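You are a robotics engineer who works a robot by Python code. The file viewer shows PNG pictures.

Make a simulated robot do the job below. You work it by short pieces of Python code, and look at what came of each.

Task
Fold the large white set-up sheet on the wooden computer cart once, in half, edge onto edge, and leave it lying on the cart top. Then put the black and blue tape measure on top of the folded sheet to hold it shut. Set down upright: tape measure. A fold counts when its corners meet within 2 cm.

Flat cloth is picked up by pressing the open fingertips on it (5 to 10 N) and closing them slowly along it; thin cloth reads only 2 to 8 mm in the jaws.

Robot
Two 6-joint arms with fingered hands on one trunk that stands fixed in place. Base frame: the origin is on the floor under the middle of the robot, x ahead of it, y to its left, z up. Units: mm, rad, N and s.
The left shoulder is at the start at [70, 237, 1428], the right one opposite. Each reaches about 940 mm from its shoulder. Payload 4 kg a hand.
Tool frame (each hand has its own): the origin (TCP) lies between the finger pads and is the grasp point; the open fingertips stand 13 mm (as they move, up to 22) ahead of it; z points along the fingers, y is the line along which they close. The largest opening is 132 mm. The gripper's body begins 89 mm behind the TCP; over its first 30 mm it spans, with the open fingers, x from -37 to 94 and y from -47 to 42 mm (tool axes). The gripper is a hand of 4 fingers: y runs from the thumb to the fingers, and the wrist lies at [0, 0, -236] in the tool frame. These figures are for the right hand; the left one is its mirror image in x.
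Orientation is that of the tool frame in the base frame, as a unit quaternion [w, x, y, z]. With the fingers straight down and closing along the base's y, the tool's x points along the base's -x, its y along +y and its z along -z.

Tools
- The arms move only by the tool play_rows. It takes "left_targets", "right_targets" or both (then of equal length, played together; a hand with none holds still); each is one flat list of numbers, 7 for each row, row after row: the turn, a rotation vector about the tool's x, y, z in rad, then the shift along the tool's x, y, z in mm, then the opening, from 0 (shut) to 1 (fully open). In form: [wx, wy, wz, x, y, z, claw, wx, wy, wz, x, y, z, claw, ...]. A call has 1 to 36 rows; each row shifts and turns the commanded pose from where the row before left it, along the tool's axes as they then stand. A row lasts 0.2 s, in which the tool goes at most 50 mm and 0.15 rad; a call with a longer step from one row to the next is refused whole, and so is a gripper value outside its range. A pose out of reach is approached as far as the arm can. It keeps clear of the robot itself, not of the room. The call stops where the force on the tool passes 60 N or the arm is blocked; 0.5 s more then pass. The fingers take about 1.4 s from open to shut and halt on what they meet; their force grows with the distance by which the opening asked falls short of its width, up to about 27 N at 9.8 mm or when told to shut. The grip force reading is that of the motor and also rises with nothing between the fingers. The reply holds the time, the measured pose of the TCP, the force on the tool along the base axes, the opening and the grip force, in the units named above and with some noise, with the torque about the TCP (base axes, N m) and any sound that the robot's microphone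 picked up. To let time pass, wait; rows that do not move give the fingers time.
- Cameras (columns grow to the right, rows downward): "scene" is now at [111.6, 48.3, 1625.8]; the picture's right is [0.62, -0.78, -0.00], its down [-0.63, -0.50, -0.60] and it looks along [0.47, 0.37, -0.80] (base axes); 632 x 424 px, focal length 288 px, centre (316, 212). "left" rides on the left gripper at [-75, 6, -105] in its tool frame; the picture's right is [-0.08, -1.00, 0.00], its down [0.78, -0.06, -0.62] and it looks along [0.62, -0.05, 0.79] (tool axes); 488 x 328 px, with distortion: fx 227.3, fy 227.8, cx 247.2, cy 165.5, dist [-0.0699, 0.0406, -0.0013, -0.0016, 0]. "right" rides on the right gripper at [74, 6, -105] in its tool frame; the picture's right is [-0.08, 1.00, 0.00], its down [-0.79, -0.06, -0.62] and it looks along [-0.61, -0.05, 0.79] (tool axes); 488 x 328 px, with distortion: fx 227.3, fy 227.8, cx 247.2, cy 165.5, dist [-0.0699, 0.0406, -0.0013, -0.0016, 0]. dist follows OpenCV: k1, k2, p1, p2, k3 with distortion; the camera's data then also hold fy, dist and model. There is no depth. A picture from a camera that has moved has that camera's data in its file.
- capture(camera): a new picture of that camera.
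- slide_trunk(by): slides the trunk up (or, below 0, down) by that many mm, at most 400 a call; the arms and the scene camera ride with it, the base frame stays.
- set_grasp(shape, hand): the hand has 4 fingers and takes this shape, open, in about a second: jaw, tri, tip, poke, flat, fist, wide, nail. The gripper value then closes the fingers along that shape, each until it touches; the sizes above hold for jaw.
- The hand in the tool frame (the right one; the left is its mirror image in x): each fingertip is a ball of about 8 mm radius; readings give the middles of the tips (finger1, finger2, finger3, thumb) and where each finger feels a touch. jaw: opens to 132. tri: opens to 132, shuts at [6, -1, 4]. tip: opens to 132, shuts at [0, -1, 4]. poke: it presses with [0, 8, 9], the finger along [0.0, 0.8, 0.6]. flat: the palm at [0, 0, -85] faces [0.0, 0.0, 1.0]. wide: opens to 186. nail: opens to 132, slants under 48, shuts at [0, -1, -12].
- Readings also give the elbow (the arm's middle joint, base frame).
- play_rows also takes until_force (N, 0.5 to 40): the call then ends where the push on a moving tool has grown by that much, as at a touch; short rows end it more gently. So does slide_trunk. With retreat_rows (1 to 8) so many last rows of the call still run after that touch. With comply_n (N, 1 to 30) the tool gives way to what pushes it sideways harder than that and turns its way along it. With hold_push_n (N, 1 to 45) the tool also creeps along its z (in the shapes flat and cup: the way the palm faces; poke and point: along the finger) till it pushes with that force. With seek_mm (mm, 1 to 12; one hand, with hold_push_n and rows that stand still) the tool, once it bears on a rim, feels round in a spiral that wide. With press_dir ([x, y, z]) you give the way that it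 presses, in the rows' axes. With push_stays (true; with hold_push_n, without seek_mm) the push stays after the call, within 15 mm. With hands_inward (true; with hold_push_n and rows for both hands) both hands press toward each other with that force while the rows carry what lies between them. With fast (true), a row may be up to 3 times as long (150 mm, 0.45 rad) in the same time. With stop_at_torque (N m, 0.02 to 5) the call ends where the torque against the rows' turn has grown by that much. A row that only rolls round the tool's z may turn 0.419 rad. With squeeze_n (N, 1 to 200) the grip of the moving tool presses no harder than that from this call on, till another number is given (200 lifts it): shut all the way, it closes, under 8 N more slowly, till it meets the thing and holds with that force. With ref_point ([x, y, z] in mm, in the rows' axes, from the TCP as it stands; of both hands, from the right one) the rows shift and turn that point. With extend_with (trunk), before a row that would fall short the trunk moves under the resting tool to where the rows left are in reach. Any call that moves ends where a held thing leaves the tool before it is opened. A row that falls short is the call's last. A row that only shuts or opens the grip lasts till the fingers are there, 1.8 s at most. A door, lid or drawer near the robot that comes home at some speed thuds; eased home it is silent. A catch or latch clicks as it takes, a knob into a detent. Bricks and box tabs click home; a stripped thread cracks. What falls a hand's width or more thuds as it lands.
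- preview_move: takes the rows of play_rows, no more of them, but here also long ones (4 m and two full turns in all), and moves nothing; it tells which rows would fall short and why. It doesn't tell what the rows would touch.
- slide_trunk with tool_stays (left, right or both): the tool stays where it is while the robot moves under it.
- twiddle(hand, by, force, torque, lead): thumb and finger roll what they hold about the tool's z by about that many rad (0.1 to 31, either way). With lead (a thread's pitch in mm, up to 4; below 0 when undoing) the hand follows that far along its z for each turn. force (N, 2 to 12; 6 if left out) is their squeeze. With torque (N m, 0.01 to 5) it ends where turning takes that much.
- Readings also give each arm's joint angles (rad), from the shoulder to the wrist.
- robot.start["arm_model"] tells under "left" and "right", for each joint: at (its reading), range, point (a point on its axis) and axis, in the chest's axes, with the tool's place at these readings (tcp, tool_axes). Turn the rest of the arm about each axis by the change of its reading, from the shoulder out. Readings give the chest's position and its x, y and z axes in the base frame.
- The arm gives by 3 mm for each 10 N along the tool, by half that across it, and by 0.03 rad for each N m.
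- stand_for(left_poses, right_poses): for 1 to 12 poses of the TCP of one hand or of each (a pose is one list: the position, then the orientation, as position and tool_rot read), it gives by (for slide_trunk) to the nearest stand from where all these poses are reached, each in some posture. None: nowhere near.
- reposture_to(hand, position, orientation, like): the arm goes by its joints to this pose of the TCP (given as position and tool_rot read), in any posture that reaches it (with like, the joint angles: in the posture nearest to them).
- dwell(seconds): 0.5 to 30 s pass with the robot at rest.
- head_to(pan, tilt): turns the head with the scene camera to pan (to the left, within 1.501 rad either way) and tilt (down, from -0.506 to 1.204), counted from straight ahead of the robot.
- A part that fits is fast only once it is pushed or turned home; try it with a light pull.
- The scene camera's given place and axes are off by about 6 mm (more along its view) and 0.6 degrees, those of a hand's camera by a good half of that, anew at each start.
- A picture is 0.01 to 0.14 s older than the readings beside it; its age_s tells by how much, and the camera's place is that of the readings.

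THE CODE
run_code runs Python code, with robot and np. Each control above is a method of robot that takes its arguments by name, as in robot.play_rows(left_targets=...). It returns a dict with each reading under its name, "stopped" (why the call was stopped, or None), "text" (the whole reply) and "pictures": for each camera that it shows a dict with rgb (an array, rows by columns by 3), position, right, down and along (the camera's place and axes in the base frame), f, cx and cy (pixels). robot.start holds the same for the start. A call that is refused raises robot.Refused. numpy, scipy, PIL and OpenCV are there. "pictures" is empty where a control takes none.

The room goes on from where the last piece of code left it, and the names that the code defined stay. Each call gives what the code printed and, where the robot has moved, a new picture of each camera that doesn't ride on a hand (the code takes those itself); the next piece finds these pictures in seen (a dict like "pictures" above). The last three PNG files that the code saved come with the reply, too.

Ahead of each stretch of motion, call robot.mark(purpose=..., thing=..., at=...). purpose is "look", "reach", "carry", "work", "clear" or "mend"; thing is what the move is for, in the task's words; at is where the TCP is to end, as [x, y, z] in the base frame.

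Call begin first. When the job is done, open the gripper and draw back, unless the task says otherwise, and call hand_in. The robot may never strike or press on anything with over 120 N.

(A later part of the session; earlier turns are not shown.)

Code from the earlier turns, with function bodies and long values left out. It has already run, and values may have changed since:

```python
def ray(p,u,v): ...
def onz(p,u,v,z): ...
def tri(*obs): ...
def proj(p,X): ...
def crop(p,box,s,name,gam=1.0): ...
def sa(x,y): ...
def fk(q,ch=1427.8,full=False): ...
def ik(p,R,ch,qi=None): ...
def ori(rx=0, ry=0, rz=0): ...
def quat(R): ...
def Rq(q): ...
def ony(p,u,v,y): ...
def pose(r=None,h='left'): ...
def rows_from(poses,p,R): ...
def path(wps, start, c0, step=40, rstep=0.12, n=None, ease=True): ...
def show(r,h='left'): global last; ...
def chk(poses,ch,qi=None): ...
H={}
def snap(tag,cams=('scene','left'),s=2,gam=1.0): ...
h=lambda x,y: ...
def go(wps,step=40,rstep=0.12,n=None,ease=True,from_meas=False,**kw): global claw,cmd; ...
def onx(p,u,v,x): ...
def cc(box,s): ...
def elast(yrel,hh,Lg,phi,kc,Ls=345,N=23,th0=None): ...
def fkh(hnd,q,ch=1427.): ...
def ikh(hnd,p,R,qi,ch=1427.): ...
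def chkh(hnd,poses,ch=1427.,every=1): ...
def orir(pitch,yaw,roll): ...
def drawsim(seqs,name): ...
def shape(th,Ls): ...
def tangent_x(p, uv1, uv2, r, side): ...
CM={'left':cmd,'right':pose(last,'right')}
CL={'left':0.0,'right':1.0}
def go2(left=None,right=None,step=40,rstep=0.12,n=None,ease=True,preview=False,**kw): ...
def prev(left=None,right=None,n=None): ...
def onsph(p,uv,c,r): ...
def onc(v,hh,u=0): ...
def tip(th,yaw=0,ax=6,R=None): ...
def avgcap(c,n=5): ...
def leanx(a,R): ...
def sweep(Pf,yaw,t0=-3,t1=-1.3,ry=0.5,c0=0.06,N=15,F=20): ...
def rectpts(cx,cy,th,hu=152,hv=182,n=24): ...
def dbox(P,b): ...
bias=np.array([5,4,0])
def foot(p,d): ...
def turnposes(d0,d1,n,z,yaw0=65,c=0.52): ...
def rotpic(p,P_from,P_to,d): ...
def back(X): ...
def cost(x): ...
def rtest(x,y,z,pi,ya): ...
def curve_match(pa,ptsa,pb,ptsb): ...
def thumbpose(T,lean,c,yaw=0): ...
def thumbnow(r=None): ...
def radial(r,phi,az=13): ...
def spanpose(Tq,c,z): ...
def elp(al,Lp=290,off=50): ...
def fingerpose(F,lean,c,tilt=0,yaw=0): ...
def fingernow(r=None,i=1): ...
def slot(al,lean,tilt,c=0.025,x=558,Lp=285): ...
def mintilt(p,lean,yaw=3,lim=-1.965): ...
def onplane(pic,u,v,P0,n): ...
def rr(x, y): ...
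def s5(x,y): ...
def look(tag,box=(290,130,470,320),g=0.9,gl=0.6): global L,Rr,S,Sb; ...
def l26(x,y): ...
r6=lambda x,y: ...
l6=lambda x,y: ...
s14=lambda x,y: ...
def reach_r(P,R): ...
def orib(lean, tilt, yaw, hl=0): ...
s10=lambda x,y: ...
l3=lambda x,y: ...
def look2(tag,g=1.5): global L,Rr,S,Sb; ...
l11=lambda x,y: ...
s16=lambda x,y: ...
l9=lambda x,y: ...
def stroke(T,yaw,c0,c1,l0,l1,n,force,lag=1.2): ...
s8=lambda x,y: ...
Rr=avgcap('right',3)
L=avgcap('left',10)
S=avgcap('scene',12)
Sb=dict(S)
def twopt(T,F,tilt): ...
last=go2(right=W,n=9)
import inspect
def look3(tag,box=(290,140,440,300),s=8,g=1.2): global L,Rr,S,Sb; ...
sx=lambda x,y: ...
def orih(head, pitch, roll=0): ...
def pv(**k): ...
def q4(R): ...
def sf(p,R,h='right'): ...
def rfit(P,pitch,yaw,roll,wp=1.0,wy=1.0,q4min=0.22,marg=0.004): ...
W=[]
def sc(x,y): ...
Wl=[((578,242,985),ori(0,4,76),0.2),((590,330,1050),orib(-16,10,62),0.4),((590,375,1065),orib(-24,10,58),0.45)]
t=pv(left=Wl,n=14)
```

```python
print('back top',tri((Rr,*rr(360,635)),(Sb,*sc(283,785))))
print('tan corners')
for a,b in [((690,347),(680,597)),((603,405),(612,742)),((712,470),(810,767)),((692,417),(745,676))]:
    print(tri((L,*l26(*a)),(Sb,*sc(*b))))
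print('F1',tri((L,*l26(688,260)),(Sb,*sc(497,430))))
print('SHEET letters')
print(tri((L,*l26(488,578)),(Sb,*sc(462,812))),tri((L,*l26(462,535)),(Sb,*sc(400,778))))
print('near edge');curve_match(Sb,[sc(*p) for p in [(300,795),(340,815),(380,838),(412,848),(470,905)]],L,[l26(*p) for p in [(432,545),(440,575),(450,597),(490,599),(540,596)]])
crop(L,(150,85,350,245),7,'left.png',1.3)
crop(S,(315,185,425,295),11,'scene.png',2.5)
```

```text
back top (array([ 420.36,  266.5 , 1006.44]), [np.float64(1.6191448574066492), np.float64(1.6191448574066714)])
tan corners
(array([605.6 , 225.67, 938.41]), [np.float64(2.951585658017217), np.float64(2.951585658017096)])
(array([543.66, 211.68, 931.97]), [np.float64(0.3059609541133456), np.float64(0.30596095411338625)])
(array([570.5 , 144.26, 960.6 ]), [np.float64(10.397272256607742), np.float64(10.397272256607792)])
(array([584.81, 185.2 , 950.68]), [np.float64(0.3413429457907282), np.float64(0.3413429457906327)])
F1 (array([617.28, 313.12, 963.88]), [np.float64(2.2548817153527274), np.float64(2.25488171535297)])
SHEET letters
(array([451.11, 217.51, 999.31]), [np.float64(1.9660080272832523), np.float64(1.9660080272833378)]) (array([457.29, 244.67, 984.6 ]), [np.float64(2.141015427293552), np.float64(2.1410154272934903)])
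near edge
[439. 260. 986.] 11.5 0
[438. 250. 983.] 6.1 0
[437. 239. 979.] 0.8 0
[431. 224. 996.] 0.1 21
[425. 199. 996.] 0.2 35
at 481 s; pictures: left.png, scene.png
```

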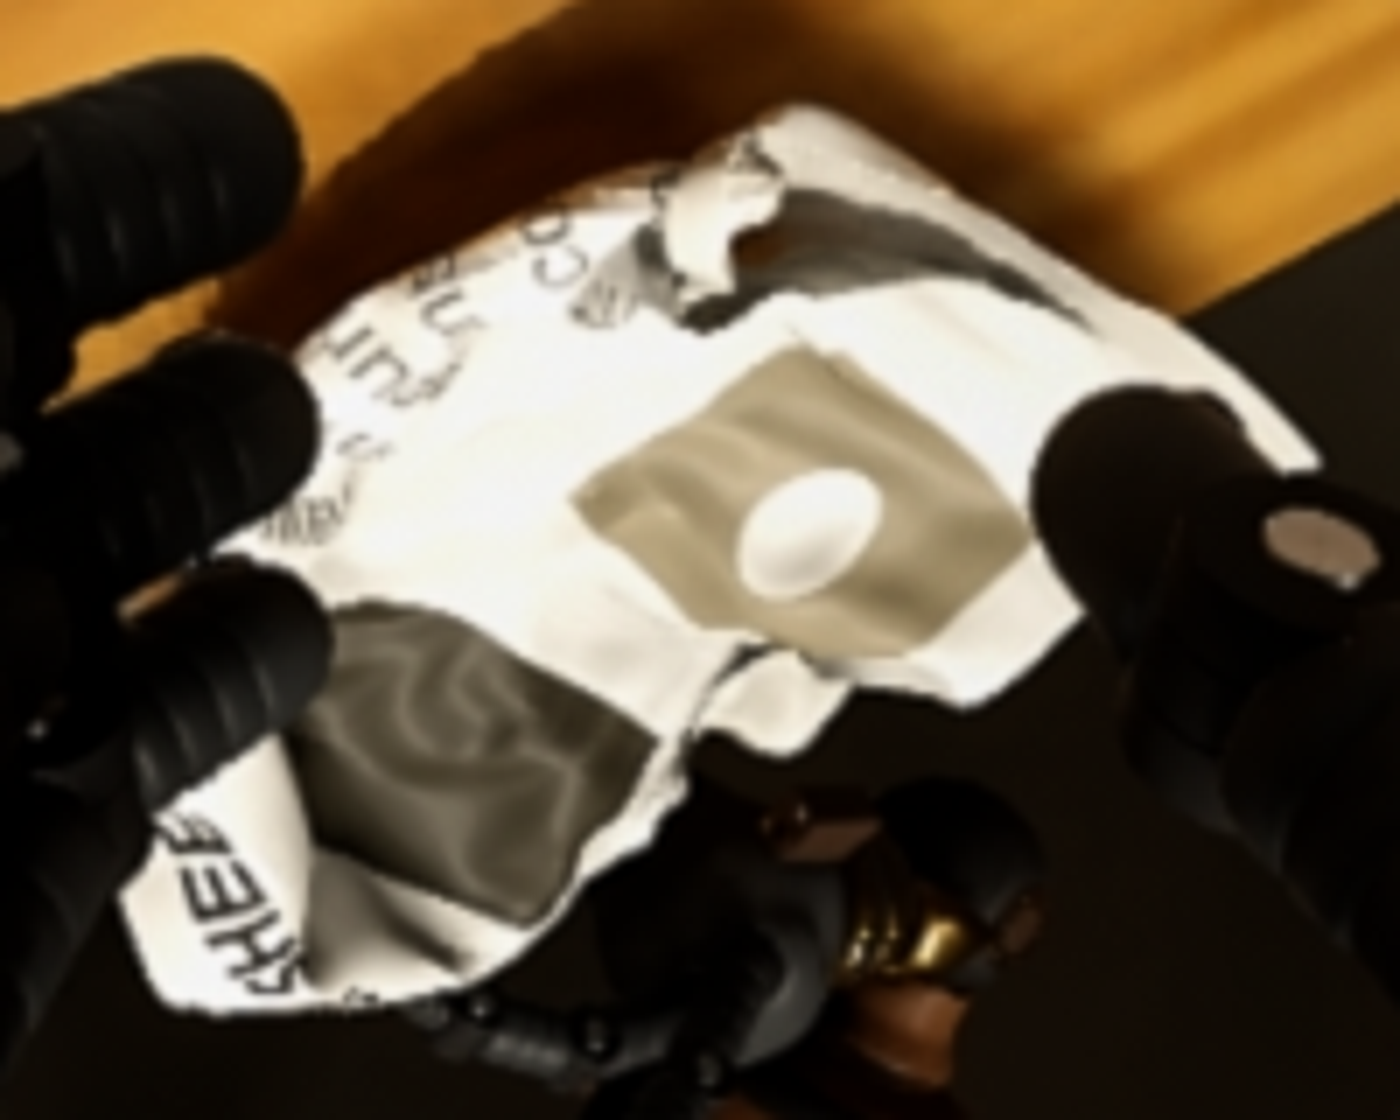

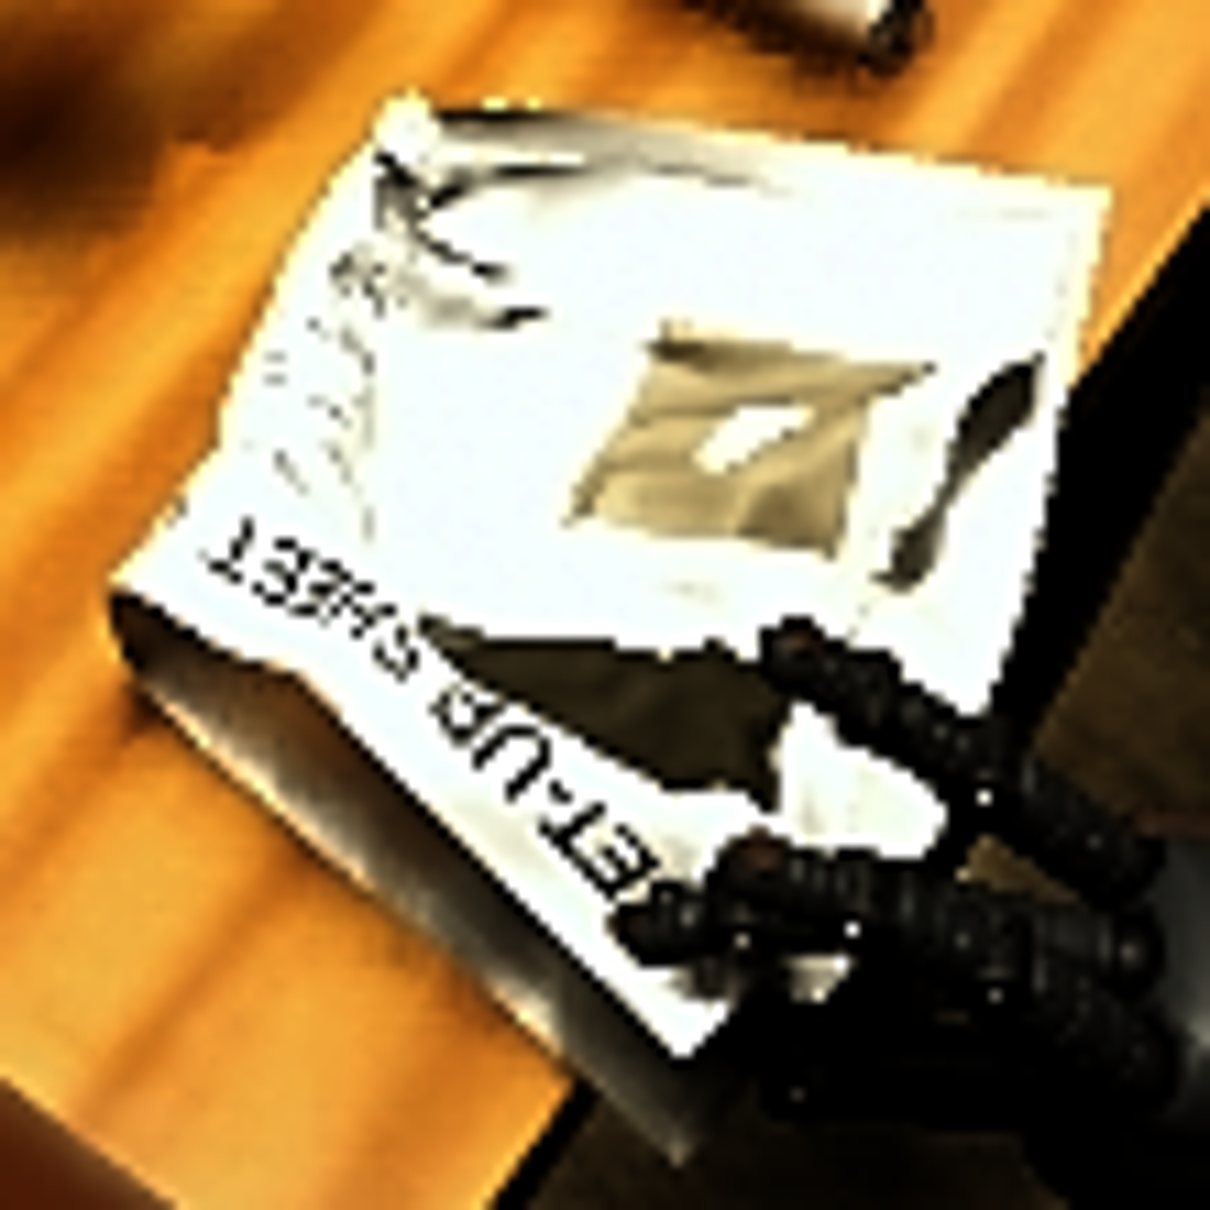

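```python
ql=last['left_joint angles']
c0=0.45
for yaw in (78,80):
  for z,lean in [(1025,-14),(1025,-10),(1000,-10),(1000,-7),(970,-5),(950,-2),(931,0)]:
    R=ori(lean,0,yaw);P=np.array([490,255,z])
    q,e=ikh('left',P,R,[0.3,0.05,0,1.6,0,-1.9,2.9]);print(yaw,z,lean,q.round(2),round(e,1))
  w=thumbpose((528,248,926),0,0.82,yaw);print(w[0],ikh('left',w[0],w[1],[0.3,0.05,0,1.6,0,-1.9,2.9]))
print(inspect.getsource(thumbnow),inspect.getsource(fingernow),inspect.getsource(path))
```

```text
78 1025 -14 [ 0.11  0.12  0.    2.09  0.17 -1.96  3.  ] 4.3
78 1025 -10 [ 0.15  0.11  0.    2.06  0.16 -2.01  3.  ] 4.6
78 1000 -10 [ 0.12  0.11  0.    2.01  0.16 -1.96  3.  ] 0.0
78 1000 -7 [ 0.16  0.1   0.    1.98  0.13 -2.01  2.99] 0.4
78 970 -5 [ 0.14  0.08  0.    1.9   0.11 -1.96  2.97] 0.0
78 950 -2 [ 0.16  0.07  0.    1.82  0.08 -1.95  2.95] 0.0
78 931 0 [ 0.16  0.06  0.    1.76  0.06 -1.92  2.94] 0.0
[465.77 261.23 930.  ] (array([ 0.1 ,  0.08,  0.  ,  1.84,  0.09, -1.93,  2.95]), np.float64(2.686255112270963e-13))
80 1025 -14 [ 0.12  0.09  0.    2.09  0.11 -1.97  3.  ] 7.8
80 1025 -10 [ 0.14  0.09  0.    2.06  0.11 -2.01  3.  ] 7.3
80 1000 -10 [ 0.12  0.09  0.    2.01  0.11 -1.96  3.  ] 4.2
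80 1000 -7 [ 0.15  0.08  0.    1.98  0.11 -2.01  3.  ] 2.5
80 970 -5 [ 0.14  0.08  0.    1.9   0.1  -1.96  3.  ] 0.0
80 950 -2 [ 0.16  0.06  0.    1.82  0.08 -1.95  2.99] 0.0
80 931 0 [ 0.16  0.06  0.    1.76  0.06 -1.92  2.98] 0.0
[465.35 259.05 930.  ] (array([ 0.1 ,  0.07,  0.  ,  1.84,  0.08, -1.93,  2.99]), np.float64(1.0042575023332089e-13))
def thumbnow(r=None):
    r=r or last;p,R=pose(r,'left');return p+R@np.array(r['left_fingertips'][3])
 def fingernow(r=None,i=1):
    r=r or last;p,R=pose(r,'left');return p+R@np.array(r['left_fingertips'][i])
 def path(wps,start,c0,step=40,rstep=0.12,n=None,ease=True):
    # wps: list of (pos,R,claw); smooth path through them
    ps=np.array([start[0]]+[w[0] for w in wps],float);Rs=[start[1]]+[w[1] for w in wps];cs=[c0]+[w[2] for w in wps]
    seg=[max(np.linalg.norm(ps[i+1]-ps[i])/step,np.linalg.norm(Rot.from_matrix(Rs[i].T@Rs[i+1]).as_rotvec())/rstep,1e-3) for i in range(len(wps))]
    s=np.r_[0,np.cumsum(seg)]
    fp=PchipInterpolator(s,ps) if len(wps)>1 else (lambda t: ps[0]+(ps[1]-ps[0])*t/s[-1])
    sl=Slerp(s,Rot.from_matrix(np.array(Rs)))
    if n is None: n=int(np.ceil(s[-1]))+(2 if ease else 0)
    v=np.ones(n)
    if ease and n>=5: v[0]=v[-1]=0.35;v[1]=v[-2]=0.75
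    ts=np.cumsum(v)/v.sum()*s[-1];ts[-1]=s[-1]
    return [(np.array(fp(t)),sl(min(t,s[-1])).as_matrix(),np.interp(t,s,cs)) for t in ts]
at 481 s; pictures: none, as the robot has not moved
```

```python
CM['left']=pose(last,'left')
Wl=[((530,305,1055),orib(-8,14,68),0.45),((491,255,1026),ori(-14,0,75),0.45)]
t=pv(left=Wl,n=10);print(t)
if t=='OK':
    robot.mark(purpose='reach',thing='set-up sheet',at=[491,255,931])
    r=go2(left=Wl,n=9)
    look3('c4_6')
    print(thumbnow(),[fingernow(i=i).round() for i in range(3)])
```

```text
OK
t 483.2 stopped None
  position [488.5, 254.9, 1026.1]
  tool_rot [0.074, -0.601, 0.79, -0.096]
  wrist_force [0.0, 0.0, 0.0]
  wrist_torque [0.0, 0.0, 0.0]
  finger_gap 58.3
  grip_force 0.1
  fingertips [[-22.9, 37.1, 5.6], [-0.4, 37.0, 4.4], [23.3, 37.2, 4.5], [-0.3, -39.1, 2.9]]
  joint angles [0.113, 0.159, 0.0, 2.094, 0.241, -1.958, 2.99]
  chest [-0.8, 0.1, 1427.6]
  > left joints allow a turn about the tool's z of: [5.934, 0.0]
[ 525.83  244.87 1032.69] [array([ 461.,  286., 1012.]), array([ 455.,  265., 1013.]), array([ 449.,  242., 1013.])]
at 483 s; pictures: scene, scene.png, left.png, r_rot.png
```

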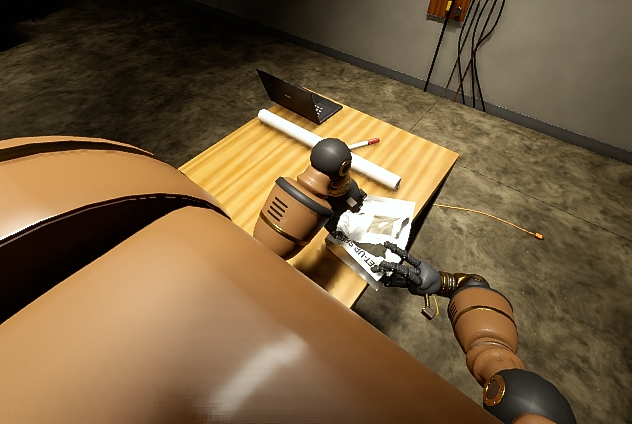

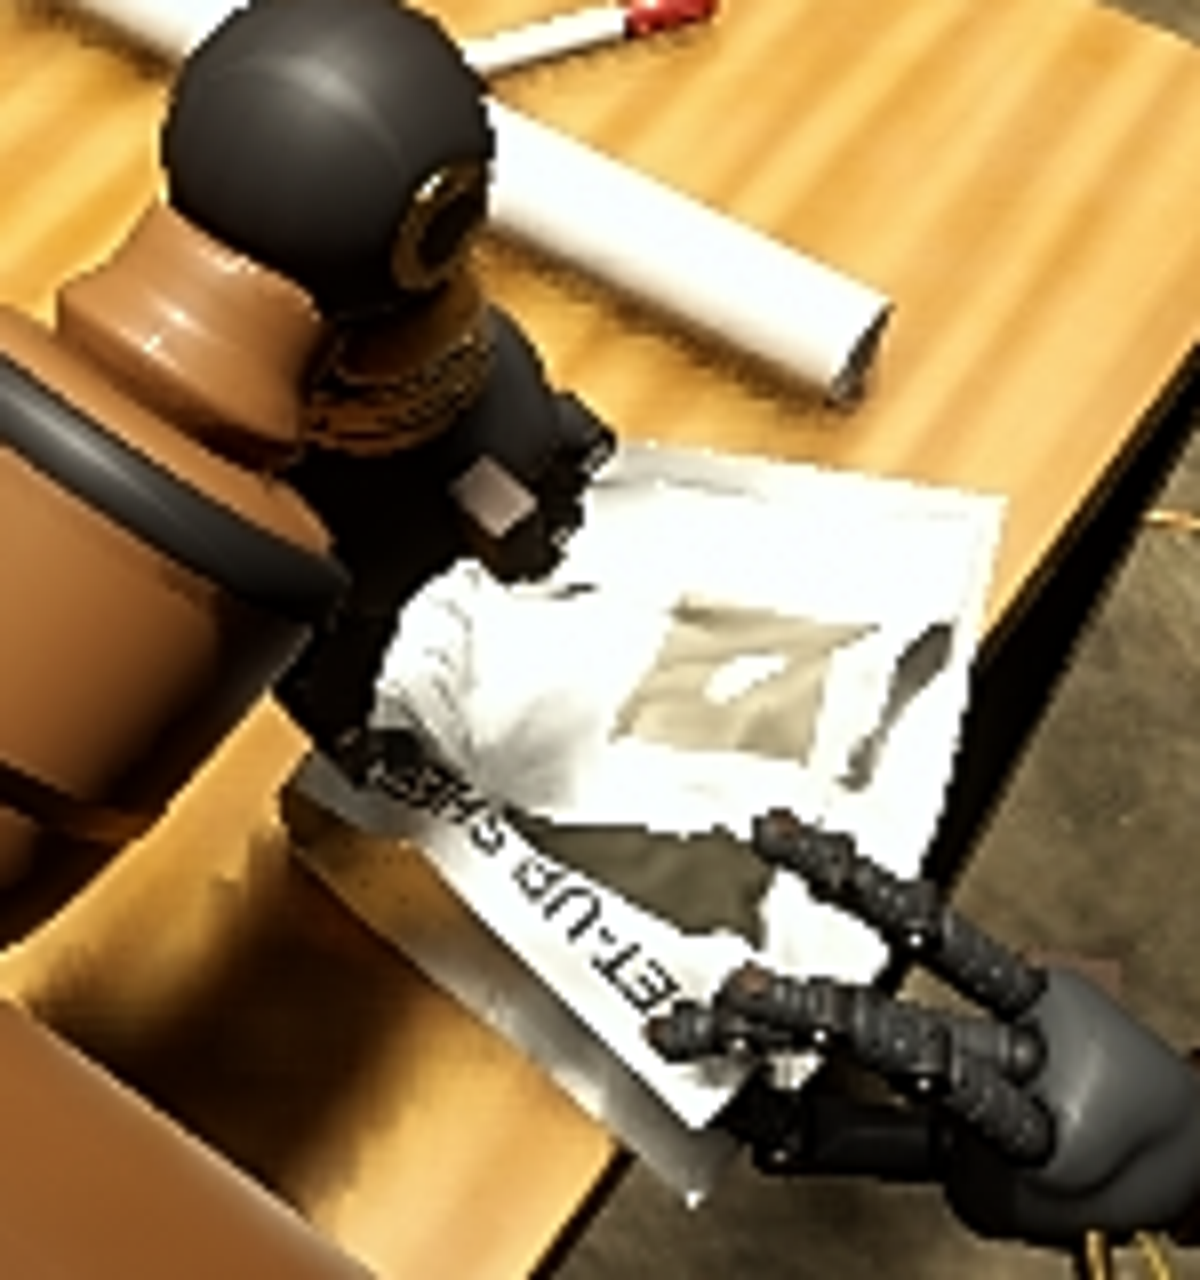

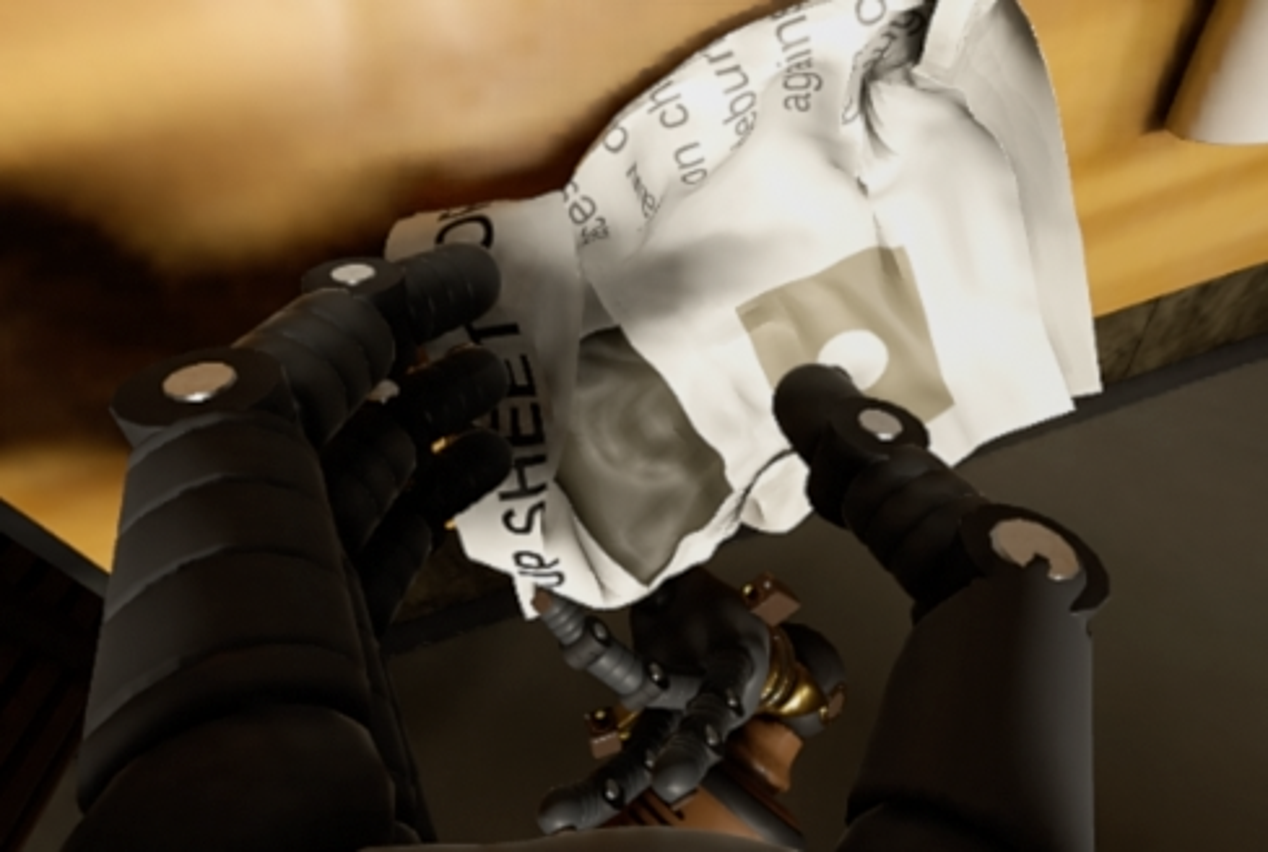

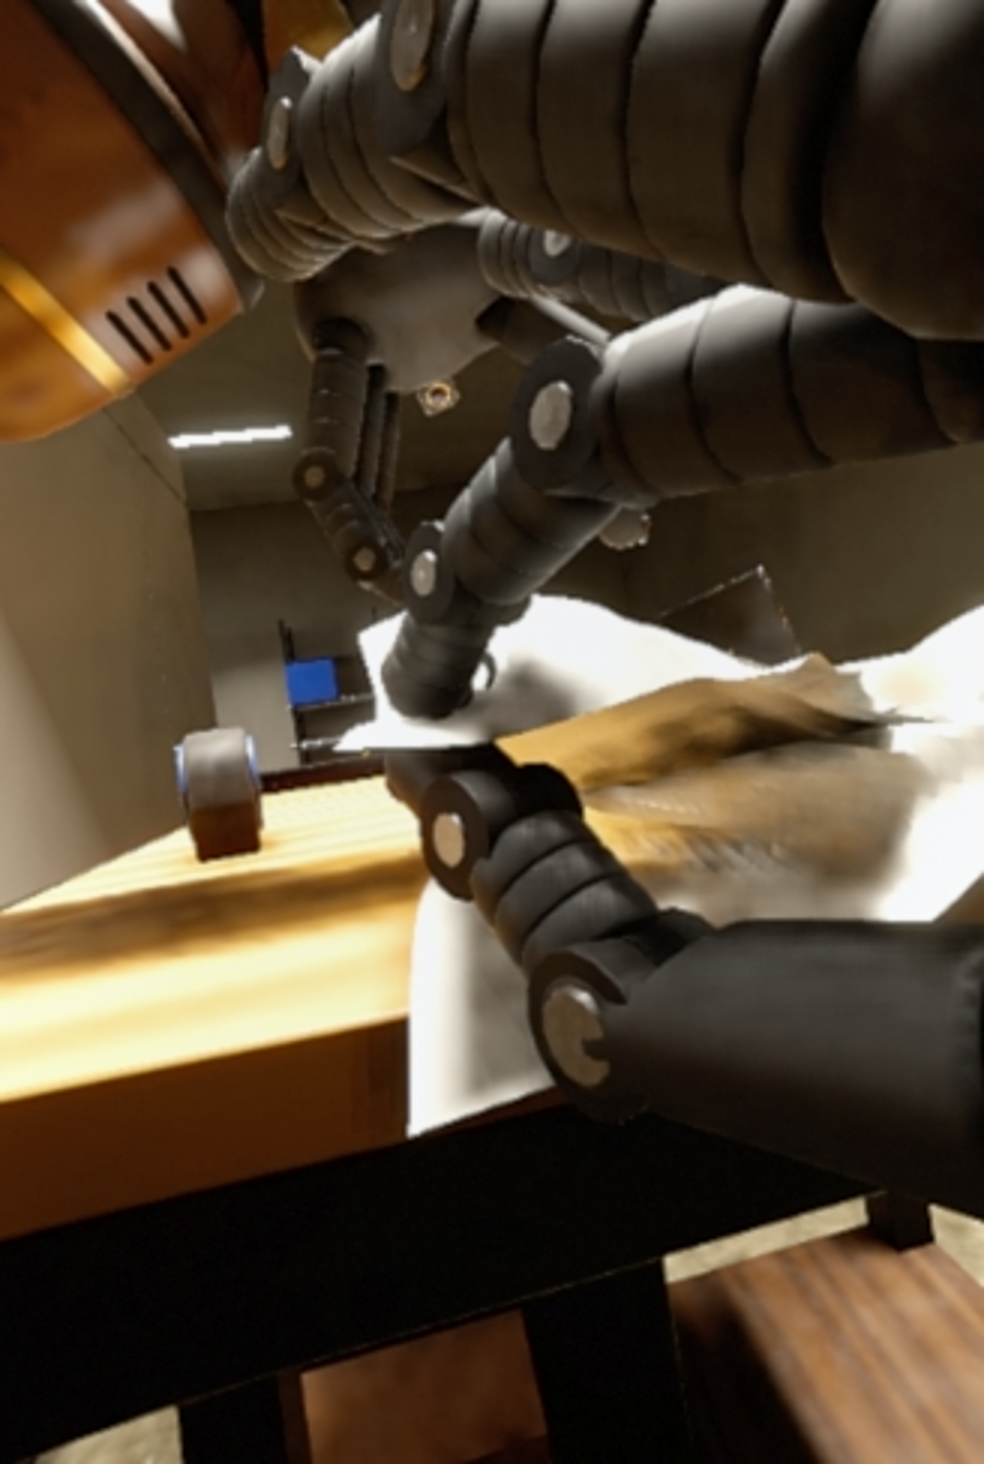

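```python
S5=dict(H['c4_5s']);S5['position']=S5['position']-bias
for nm,a,b in [('T',(500,332),(368,765)),('kink',(567,190),(358,690)),('back',(388,250),(283,785)),('H',(520,478),(455,808)),('tan nb',(737,309),(612,742)),('tan fb',(906,248),(680,597)),('circ',(852,360),(745,676)),('Bfar',(1100,390),(1005,497))]:
    print(nm,tri((L,*l26(*a)),(S5,*sc(*b))))
L5=H['c4_5l']
print('tan nb',tri((L,*l26(737,309)),(L5,*l26(603,405))))
print('circ',tri((L,*l26(852,360)),(L5,*l26(692,417))))
print('H',tri((L,*l26(520,478)),(L5,*l26(478,565))))
for z in (940,955,970):
    print(z,[np.round(onz(L,*l26(*p),z)) for p in [(390,235),(470,207),(567,190),(600,135),(700,50),(615,140),(1073,410)]])
# where would the fingers land
for X in [(461,286,950),(455,265,975),(449,242,985),(526,245,935)]:
    print(X,(proj(L,X)[0]+.5)*2.6)
```

```text
T (array([459.54, 258.9 , 975.66]), [np.float64(1.9766505130882124), np.float64(1.9766505130883067)])
kink (array([489.24, 285.24, 960.94]), [np.float64(0.9124878154631829), np.float64(0.9124878154630761)])
back (array([440.28, 282.54, 962.45]), [np.float64(0.6224321524140727), np.float64(0.6224321524141014)])
H (array([452.34, 221.87, 995.09]), [np.float64(0.9188626218988859), np.float64(0.9188626218987981)])
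tan nb (array([544.99, 212.66, 928.69]), [np.float64(0.3718326063042144), np.float64(0.37183260630406184)])
tan fb (array([609.31, 224.77, 939.43]), [np.float64(0.8757930850427255), np.float64(0.8757930850425816)])
circ (array([585.68, 185.87, 947.81]), [np.float64(0.6336212681856835), np.float64(0.6336212681856312)])
Bfar (array([695.52, 146.72, 971.81]), [np.float64(1.1118707732832094), np.float64(1.1118707732832882)])
tan nb (array([543.89, 214.98, 933.59]), [np.float64(1.090410473046396), np.float64(1.0904104730464002)])
circ (array([584.47, 187.29, 950.81]), [np.float64(1.3853417860590689), np.float64(1.3853417860589794)])
H (array([451.96, 220.54, 993.16]), [np.float64(1.1196559766731176), np.float64(1.119655976673074)])
940 [array([437., 280., 940.]), array([462., 281., 940.]), array([491., 278., 940.]), array([505., 291., 940.]), array([538., 305., 940.]), array([509., 288., 940.]), array([725.,  99., 940.])]
955 [array([440., 284., 955.]), array([463., 285., 955.]), array([490., 283., 955.]), array([503., 294., 955.]), array([533., 308., 955.]), array([506., 292., 955.]), array([705., 118., 955.])]
970 [array([444., 289., 970.]), array([465., 290., 970.]), array([489., 288., 970.]), array([501., 298., 970.]), array([528., 310., 970.]), array([504., 296., 970.]), array([685., 138., 970.])]
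(461, 286, 950) [460.69 201.81]
(455, 265, 975) [468.85 313.73]
(449, 242, 985) [479.36 407.19]
(526, 245, 935) [685.86 252.44]
at 483 s; pictures: none, as the robot has not moved
```

```python
CM['left']=pose(last,'left')
Wl=[((496,250,995),ori(-8,0,77),0.45),((497,250,960),ori(-3,0,78),0.45),((497,251,940),ori(0,0,78),0.45)]
t=pv(left=Wl,n=10);print(t)
if t=='OK':
    robot.mark(purpose='work',thing='set-up sheet',at=[497,251,930])
    r=go2(left=Wl,n=10)
    r=go2(left=[((497,251,924),ori(0,0,78),0.45)],n=5,ease=False,until_force=6)
    CM['left']=pose(r,'left');show(r,'right')
    look3('c4_7')
    print(thumbnow(),[fingernow(i=i).round() for i in range(3)])
```

```text
OK
t 485.5 stopped None
  position [500.2, 251.3, 941.1]
  tool_rot [-0.001, -0.63, 0.777, -0.001]
  wrist_force [-0.2, 0.4, 1.1]
  wrist_torque [0.02, -0.01, 0.0]
  finger_gap 58.9
  grip_force 0.0
  fingertips [[-22.9, 37.1, 5.6], [0.0, 37.6, 4.8], [22.9, 37.8, 4.9], [-0.3, -39.1, 2.9]]
  joint angles [0.194, 0.047, 0.0, 1.751, 0.054, -1.943, 2.944]
  chest [-0.9, 0.1, 1427.6]
  > left joints allow a turn about the tool's z of: [5.934, 0.0]
t 487.4 stopped stopped in row 5 (left hand): the force on the tool changed by as much as was asked; the commanded pose now lies on the row's line, as far along as the tool got
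  position [499.6, 252.3, 929.4]
  tool_rot [-0.001, -0.63, 0.777, -0.002]
  wrist_force [0.5, 0.1, 2.4]
  wrist_torque [-0.03, -0.09, -0.02]
  finger_gap 59.4
  grip_force 0.2
  fingertips [[-23.4, 37.8, 6.0], [0.0, 37.6, 4.8], [22.9, 37.8, 4.9], [0.1, -38.6, 3.5]]
  joint angles [0.183, 0.045, 0.0, 1.731, 0.051, -1.911, 2.943]
  chest [-1.2, 0.1, 1427.5]
  > left joints allow a turn about the tool's z of: [5.934, 0.0]
  > stopped in row 5 (left hand): the force on the tool changed by as much as was asked; the commanded pose now lies on the row's line, as far along as the tool got
t 487.4 stopped stopped in row 5 (left hand): the force on the tool changed by as much as was asked; the commanded pose now lies on the row's line, as far along as the tool got
  position [441.1, 124.1, 968.5]
  tool_rot [-0.196, -0.154, 0.656, 0.712]
  wrist_force [0.0, 0.8, 0.3]
  wrist_torque [0.01, 0.02, 0.0]
  finger_gap 0.1
  grip_force 12.3
  fingertips [[22.7, 78.5, 2.2], [-0.3, 5.0, 5.7], [-22.3, 87.1, -0.3], [0.2, -8.8, 4.7]]
  joint angles [0.6, -0.225, 0.0, 0.377, 1.293, -1.831, -2.1]
  chest [-1.2, 0.1, 1427.5]
  > left joints allow a turn about the tool's z of: [5.934, 0.0]
  > stopped in row 5 (left hand): the force on the tool changed by as much as was asked; the commanded pose now lies on the row's line, as far along as the tool got
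[537.35 244.21 925.97] [array([467., 283., 923.]), array([463., 260., 925.]), array([458., 238., 925.])]
at 488 s; pictures: scene, scene.png, left.png, r_rot.png
```

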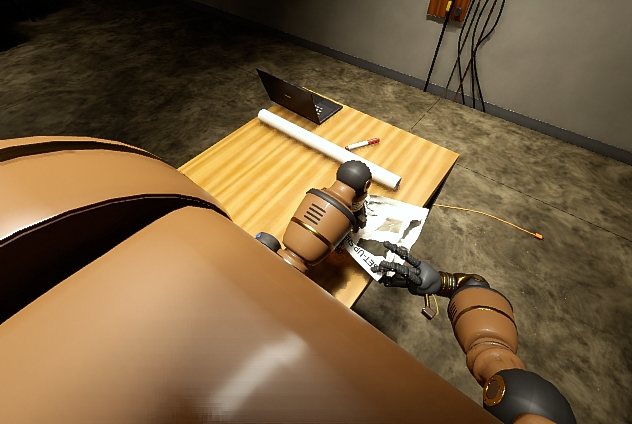

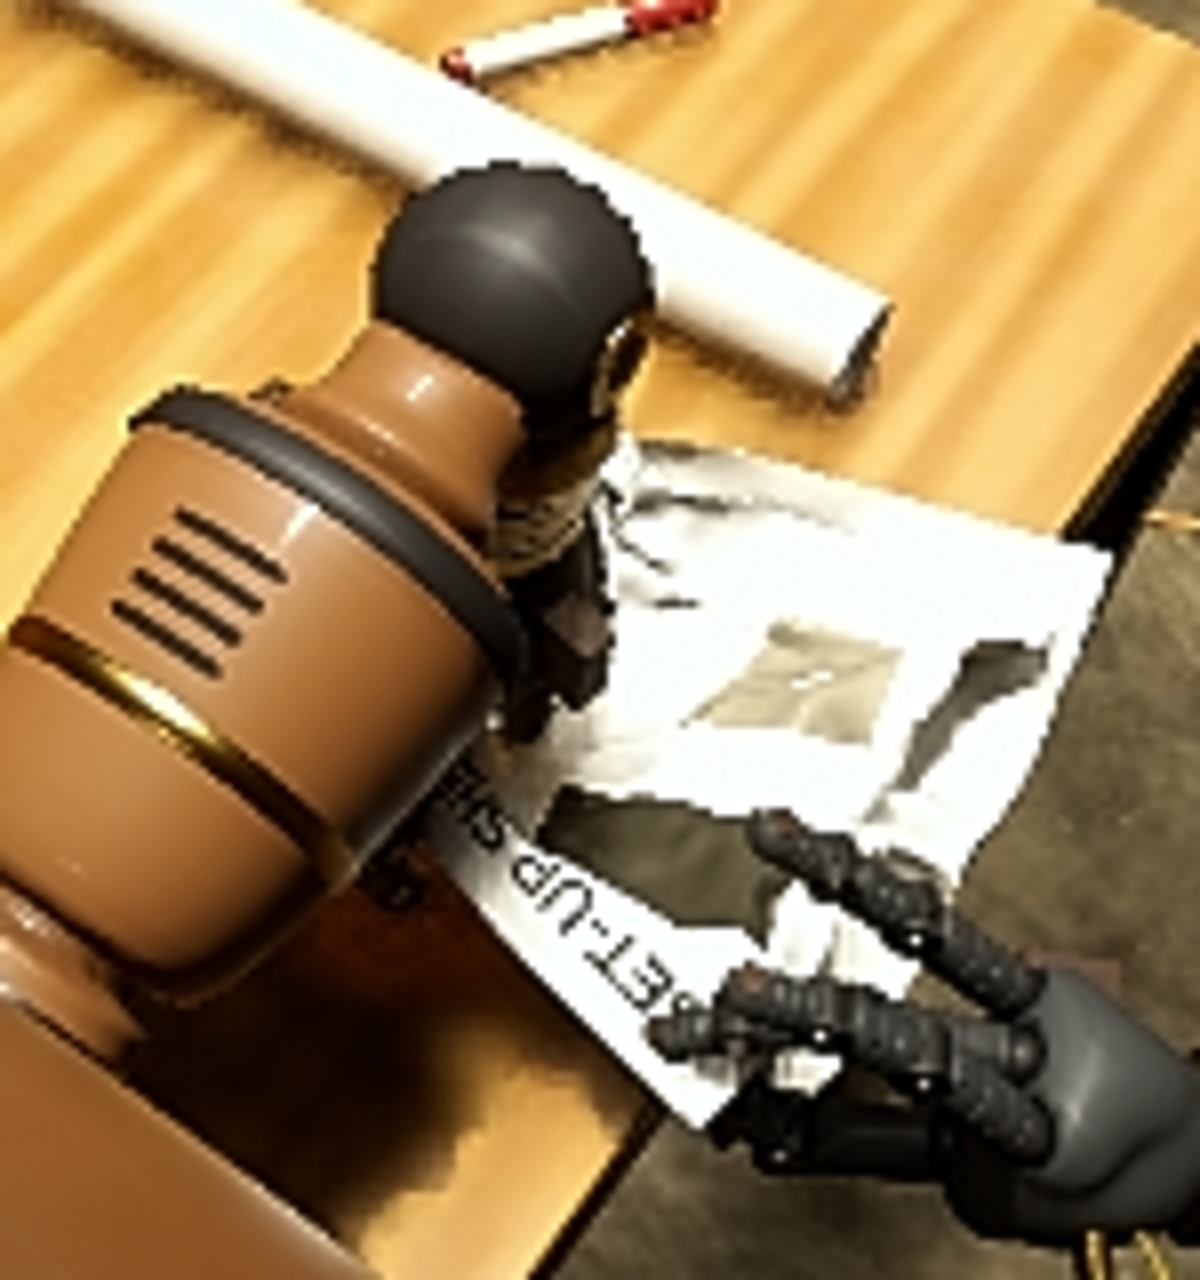

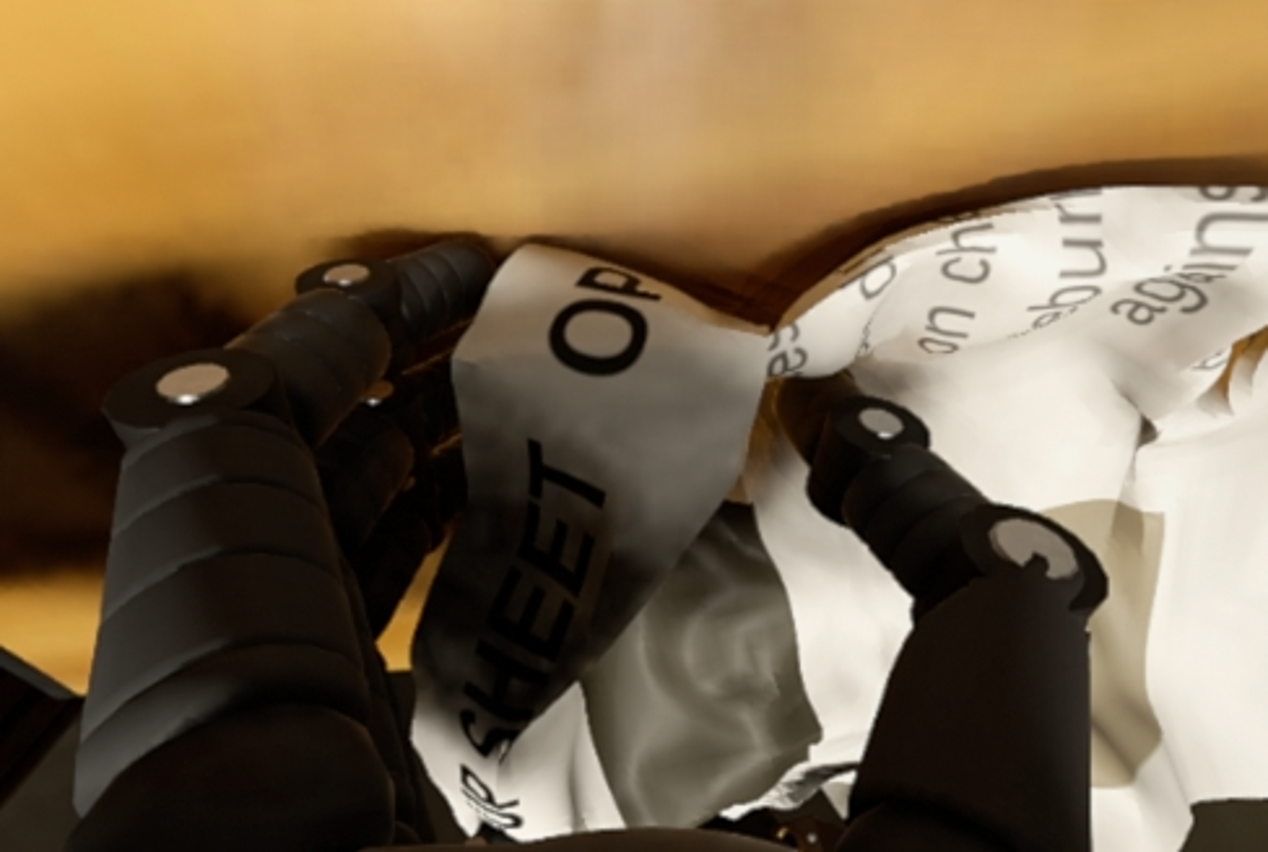

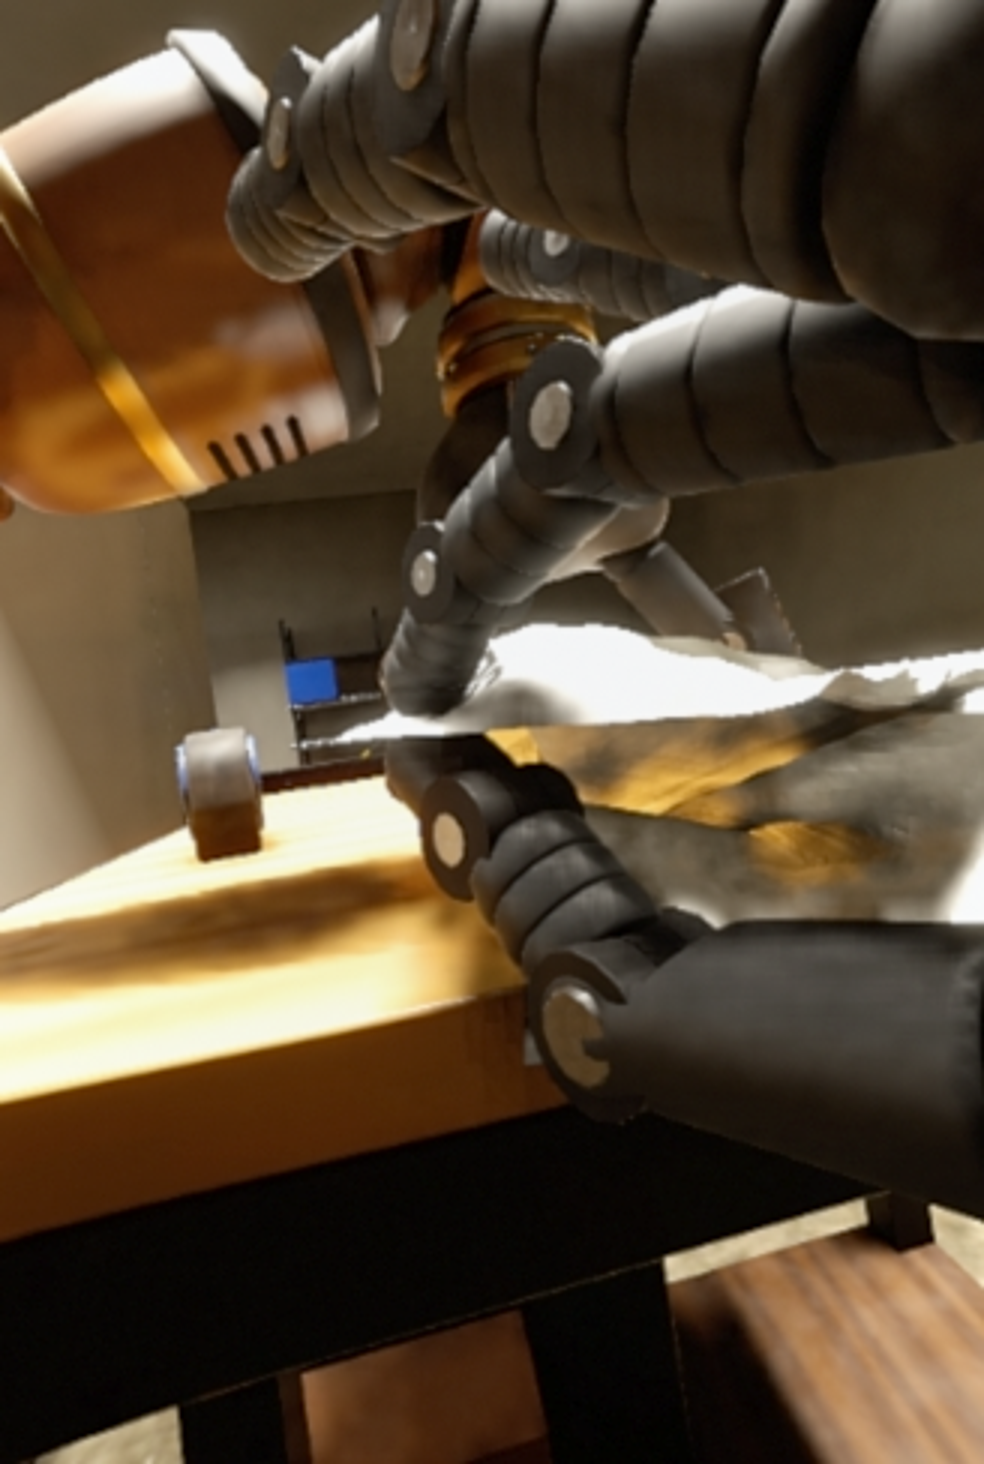

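```python
for nm,a,b in [('H',(505,675),(462,815)),('black fb',(750,503),(566,787)),('tan ff',(1160,790),(905,650))]:
    print(nm,tri((L,*l26(*a)),(Sb,*sc(*b))))
for z in (925,940,955,970):
    print(z,[np.round(onz(L,*l26(*p),z)) for p in [(525,243),(452,360),(770,330),(745,470),(900,245),(1090,190),(1250,185)]])
print('Bfar',np.round(onz(Sb,*sc(1112,550),975)),'F1',np.round(onz(Sb,*sc(625,432),960)))
```

```text
H (array([465.08, 223.47, 974.05]), [np.float64(3.2165014298975736), np.float64(3.216501429897483)])
black fb (array([520.79, 215.12, 927.67]), [np.float64(1.01124671712594), np.float64(1.0112467171259665)])
tan ff (array([616.38, 143.98, 974.17]), [np.float64(4.095364091564925), np.float64(4.095364091564809)])
925 [array([481., 287., 925.]), array([459., 264., 925.]), array([527., 262., 925.]), array([521., 224., 925.]), array([552., 278., 925.]), array([586., 284., 925.]), array([615., 281., 925.])]
940 [array([485., 292., 940.]), array([465., 273., 940.]), array([525., 271., 940.]), array([519., 237., 940.]), array([546., 284., 940.]), array([576., 290., 940.]), array([600., 287., 940.])]
955 [array([488., 298., 955.]), array([472., 281., 955.]), array([522., 280., 955.]), array([518., 251., 955.]), array([540., 291., 955.]), array([565., 295., 955.]), array([586., 293., 955.])]
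970 [array([492., 303., 970.]), array([479., 289., 970.]), array([520., 288., 970.]), array([516., 265., 970.]), array([534., 297., 970.]), array([554., 301., 970.]), array([571., 299., 970.])]
Bfar [696. 105. 975.] F1 [647. 277. 960.]
at 488 s; pictures: none, as the robot has not moved
```

```python
T0=thumbnow();CM['left']=pose(last,'left')
P=[]
for a in [0.0,0.08,0.22,0.42,0.62,0.8,0.93,1.0,1.0]:
    c=0.45+0.17*min(1,a*2+0.1)
    P.append(thumbpose(T0+a*np.array([-35,9,0]),2.5*min(1,0.5+3*a),c,78))
print([ikh('left',p[0],p[1],[0.3,0.05,0,1.6,0,-1.9,2.9])[0].round(2) for p in (P[0],P[-1])])
rows=rows_from(P,*CM['left'])
t=robot.preview_move(left_targets=rows)['text'];print(t[:200])
if 'every row is in reach' in t:
    robot.mark(purpose='mend',thing='set-up sheet',at=[float(v) for v in P[-1][0]])
    r=robot.play_rows(left_targets=rows,hold_push_n=6);show(r,'left');CM['left']=pose(r,'left');CL['left']=P[-1][2]
    look3('c4_8');print(thumbnow(),[fingernow(i=i).round() for i in range(3)],r['right_wrist_force'])
```

```text
[array([ 0.2 ,  0.04,  0.  ,  1.71,  0.04, -1.93,  2.94]), array([ 0.09,  0.08,  0.  ,  1.85,  0.08, -1.98,  2.95])]
every row is in reach
left fingertips at the last pose, as now bent (base frame): [[420.0, 293.0, 928.0], [415.0, 270.0, 929.0], [411.0, 248.0, 929.0], [491.0, 254.0, 926.0]]
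t 489.8 stopped None
  position [454.2, 261.2, 930.2]
  tool_rot [-0.009, -0.63, 0.776, 0.015]
  wrist_force [1.5, -0.8, 6.6]
  wrist_torque [-0.08, -0.37, 0.03]
  finger_gap 82.3
  grip_force 0.1
  fingertips [[-22.1, 48.5, 6.4], [0.0, 48.2, 6.0], [23.5, 49.6, 4.6], [0.2, -51.0, 3.7]]
  joint angles [0.086, 0.077, 0.0, 1.852, 0.07, -1.969, 2.951]
  chest [-1.3, -0.3, 1427.6]
  > left joints allow a turn about the tool's z of: [5.934, 0.0]
[503.92 250.58 924.73] [array([411., 293., 926.]), array([407., 271., 926.]), array([401., 248., 927.])] [-0.3, -0.8, 0.7]
at 490 s; pictures: scene, scene.png, left.png, r_rot.png
```

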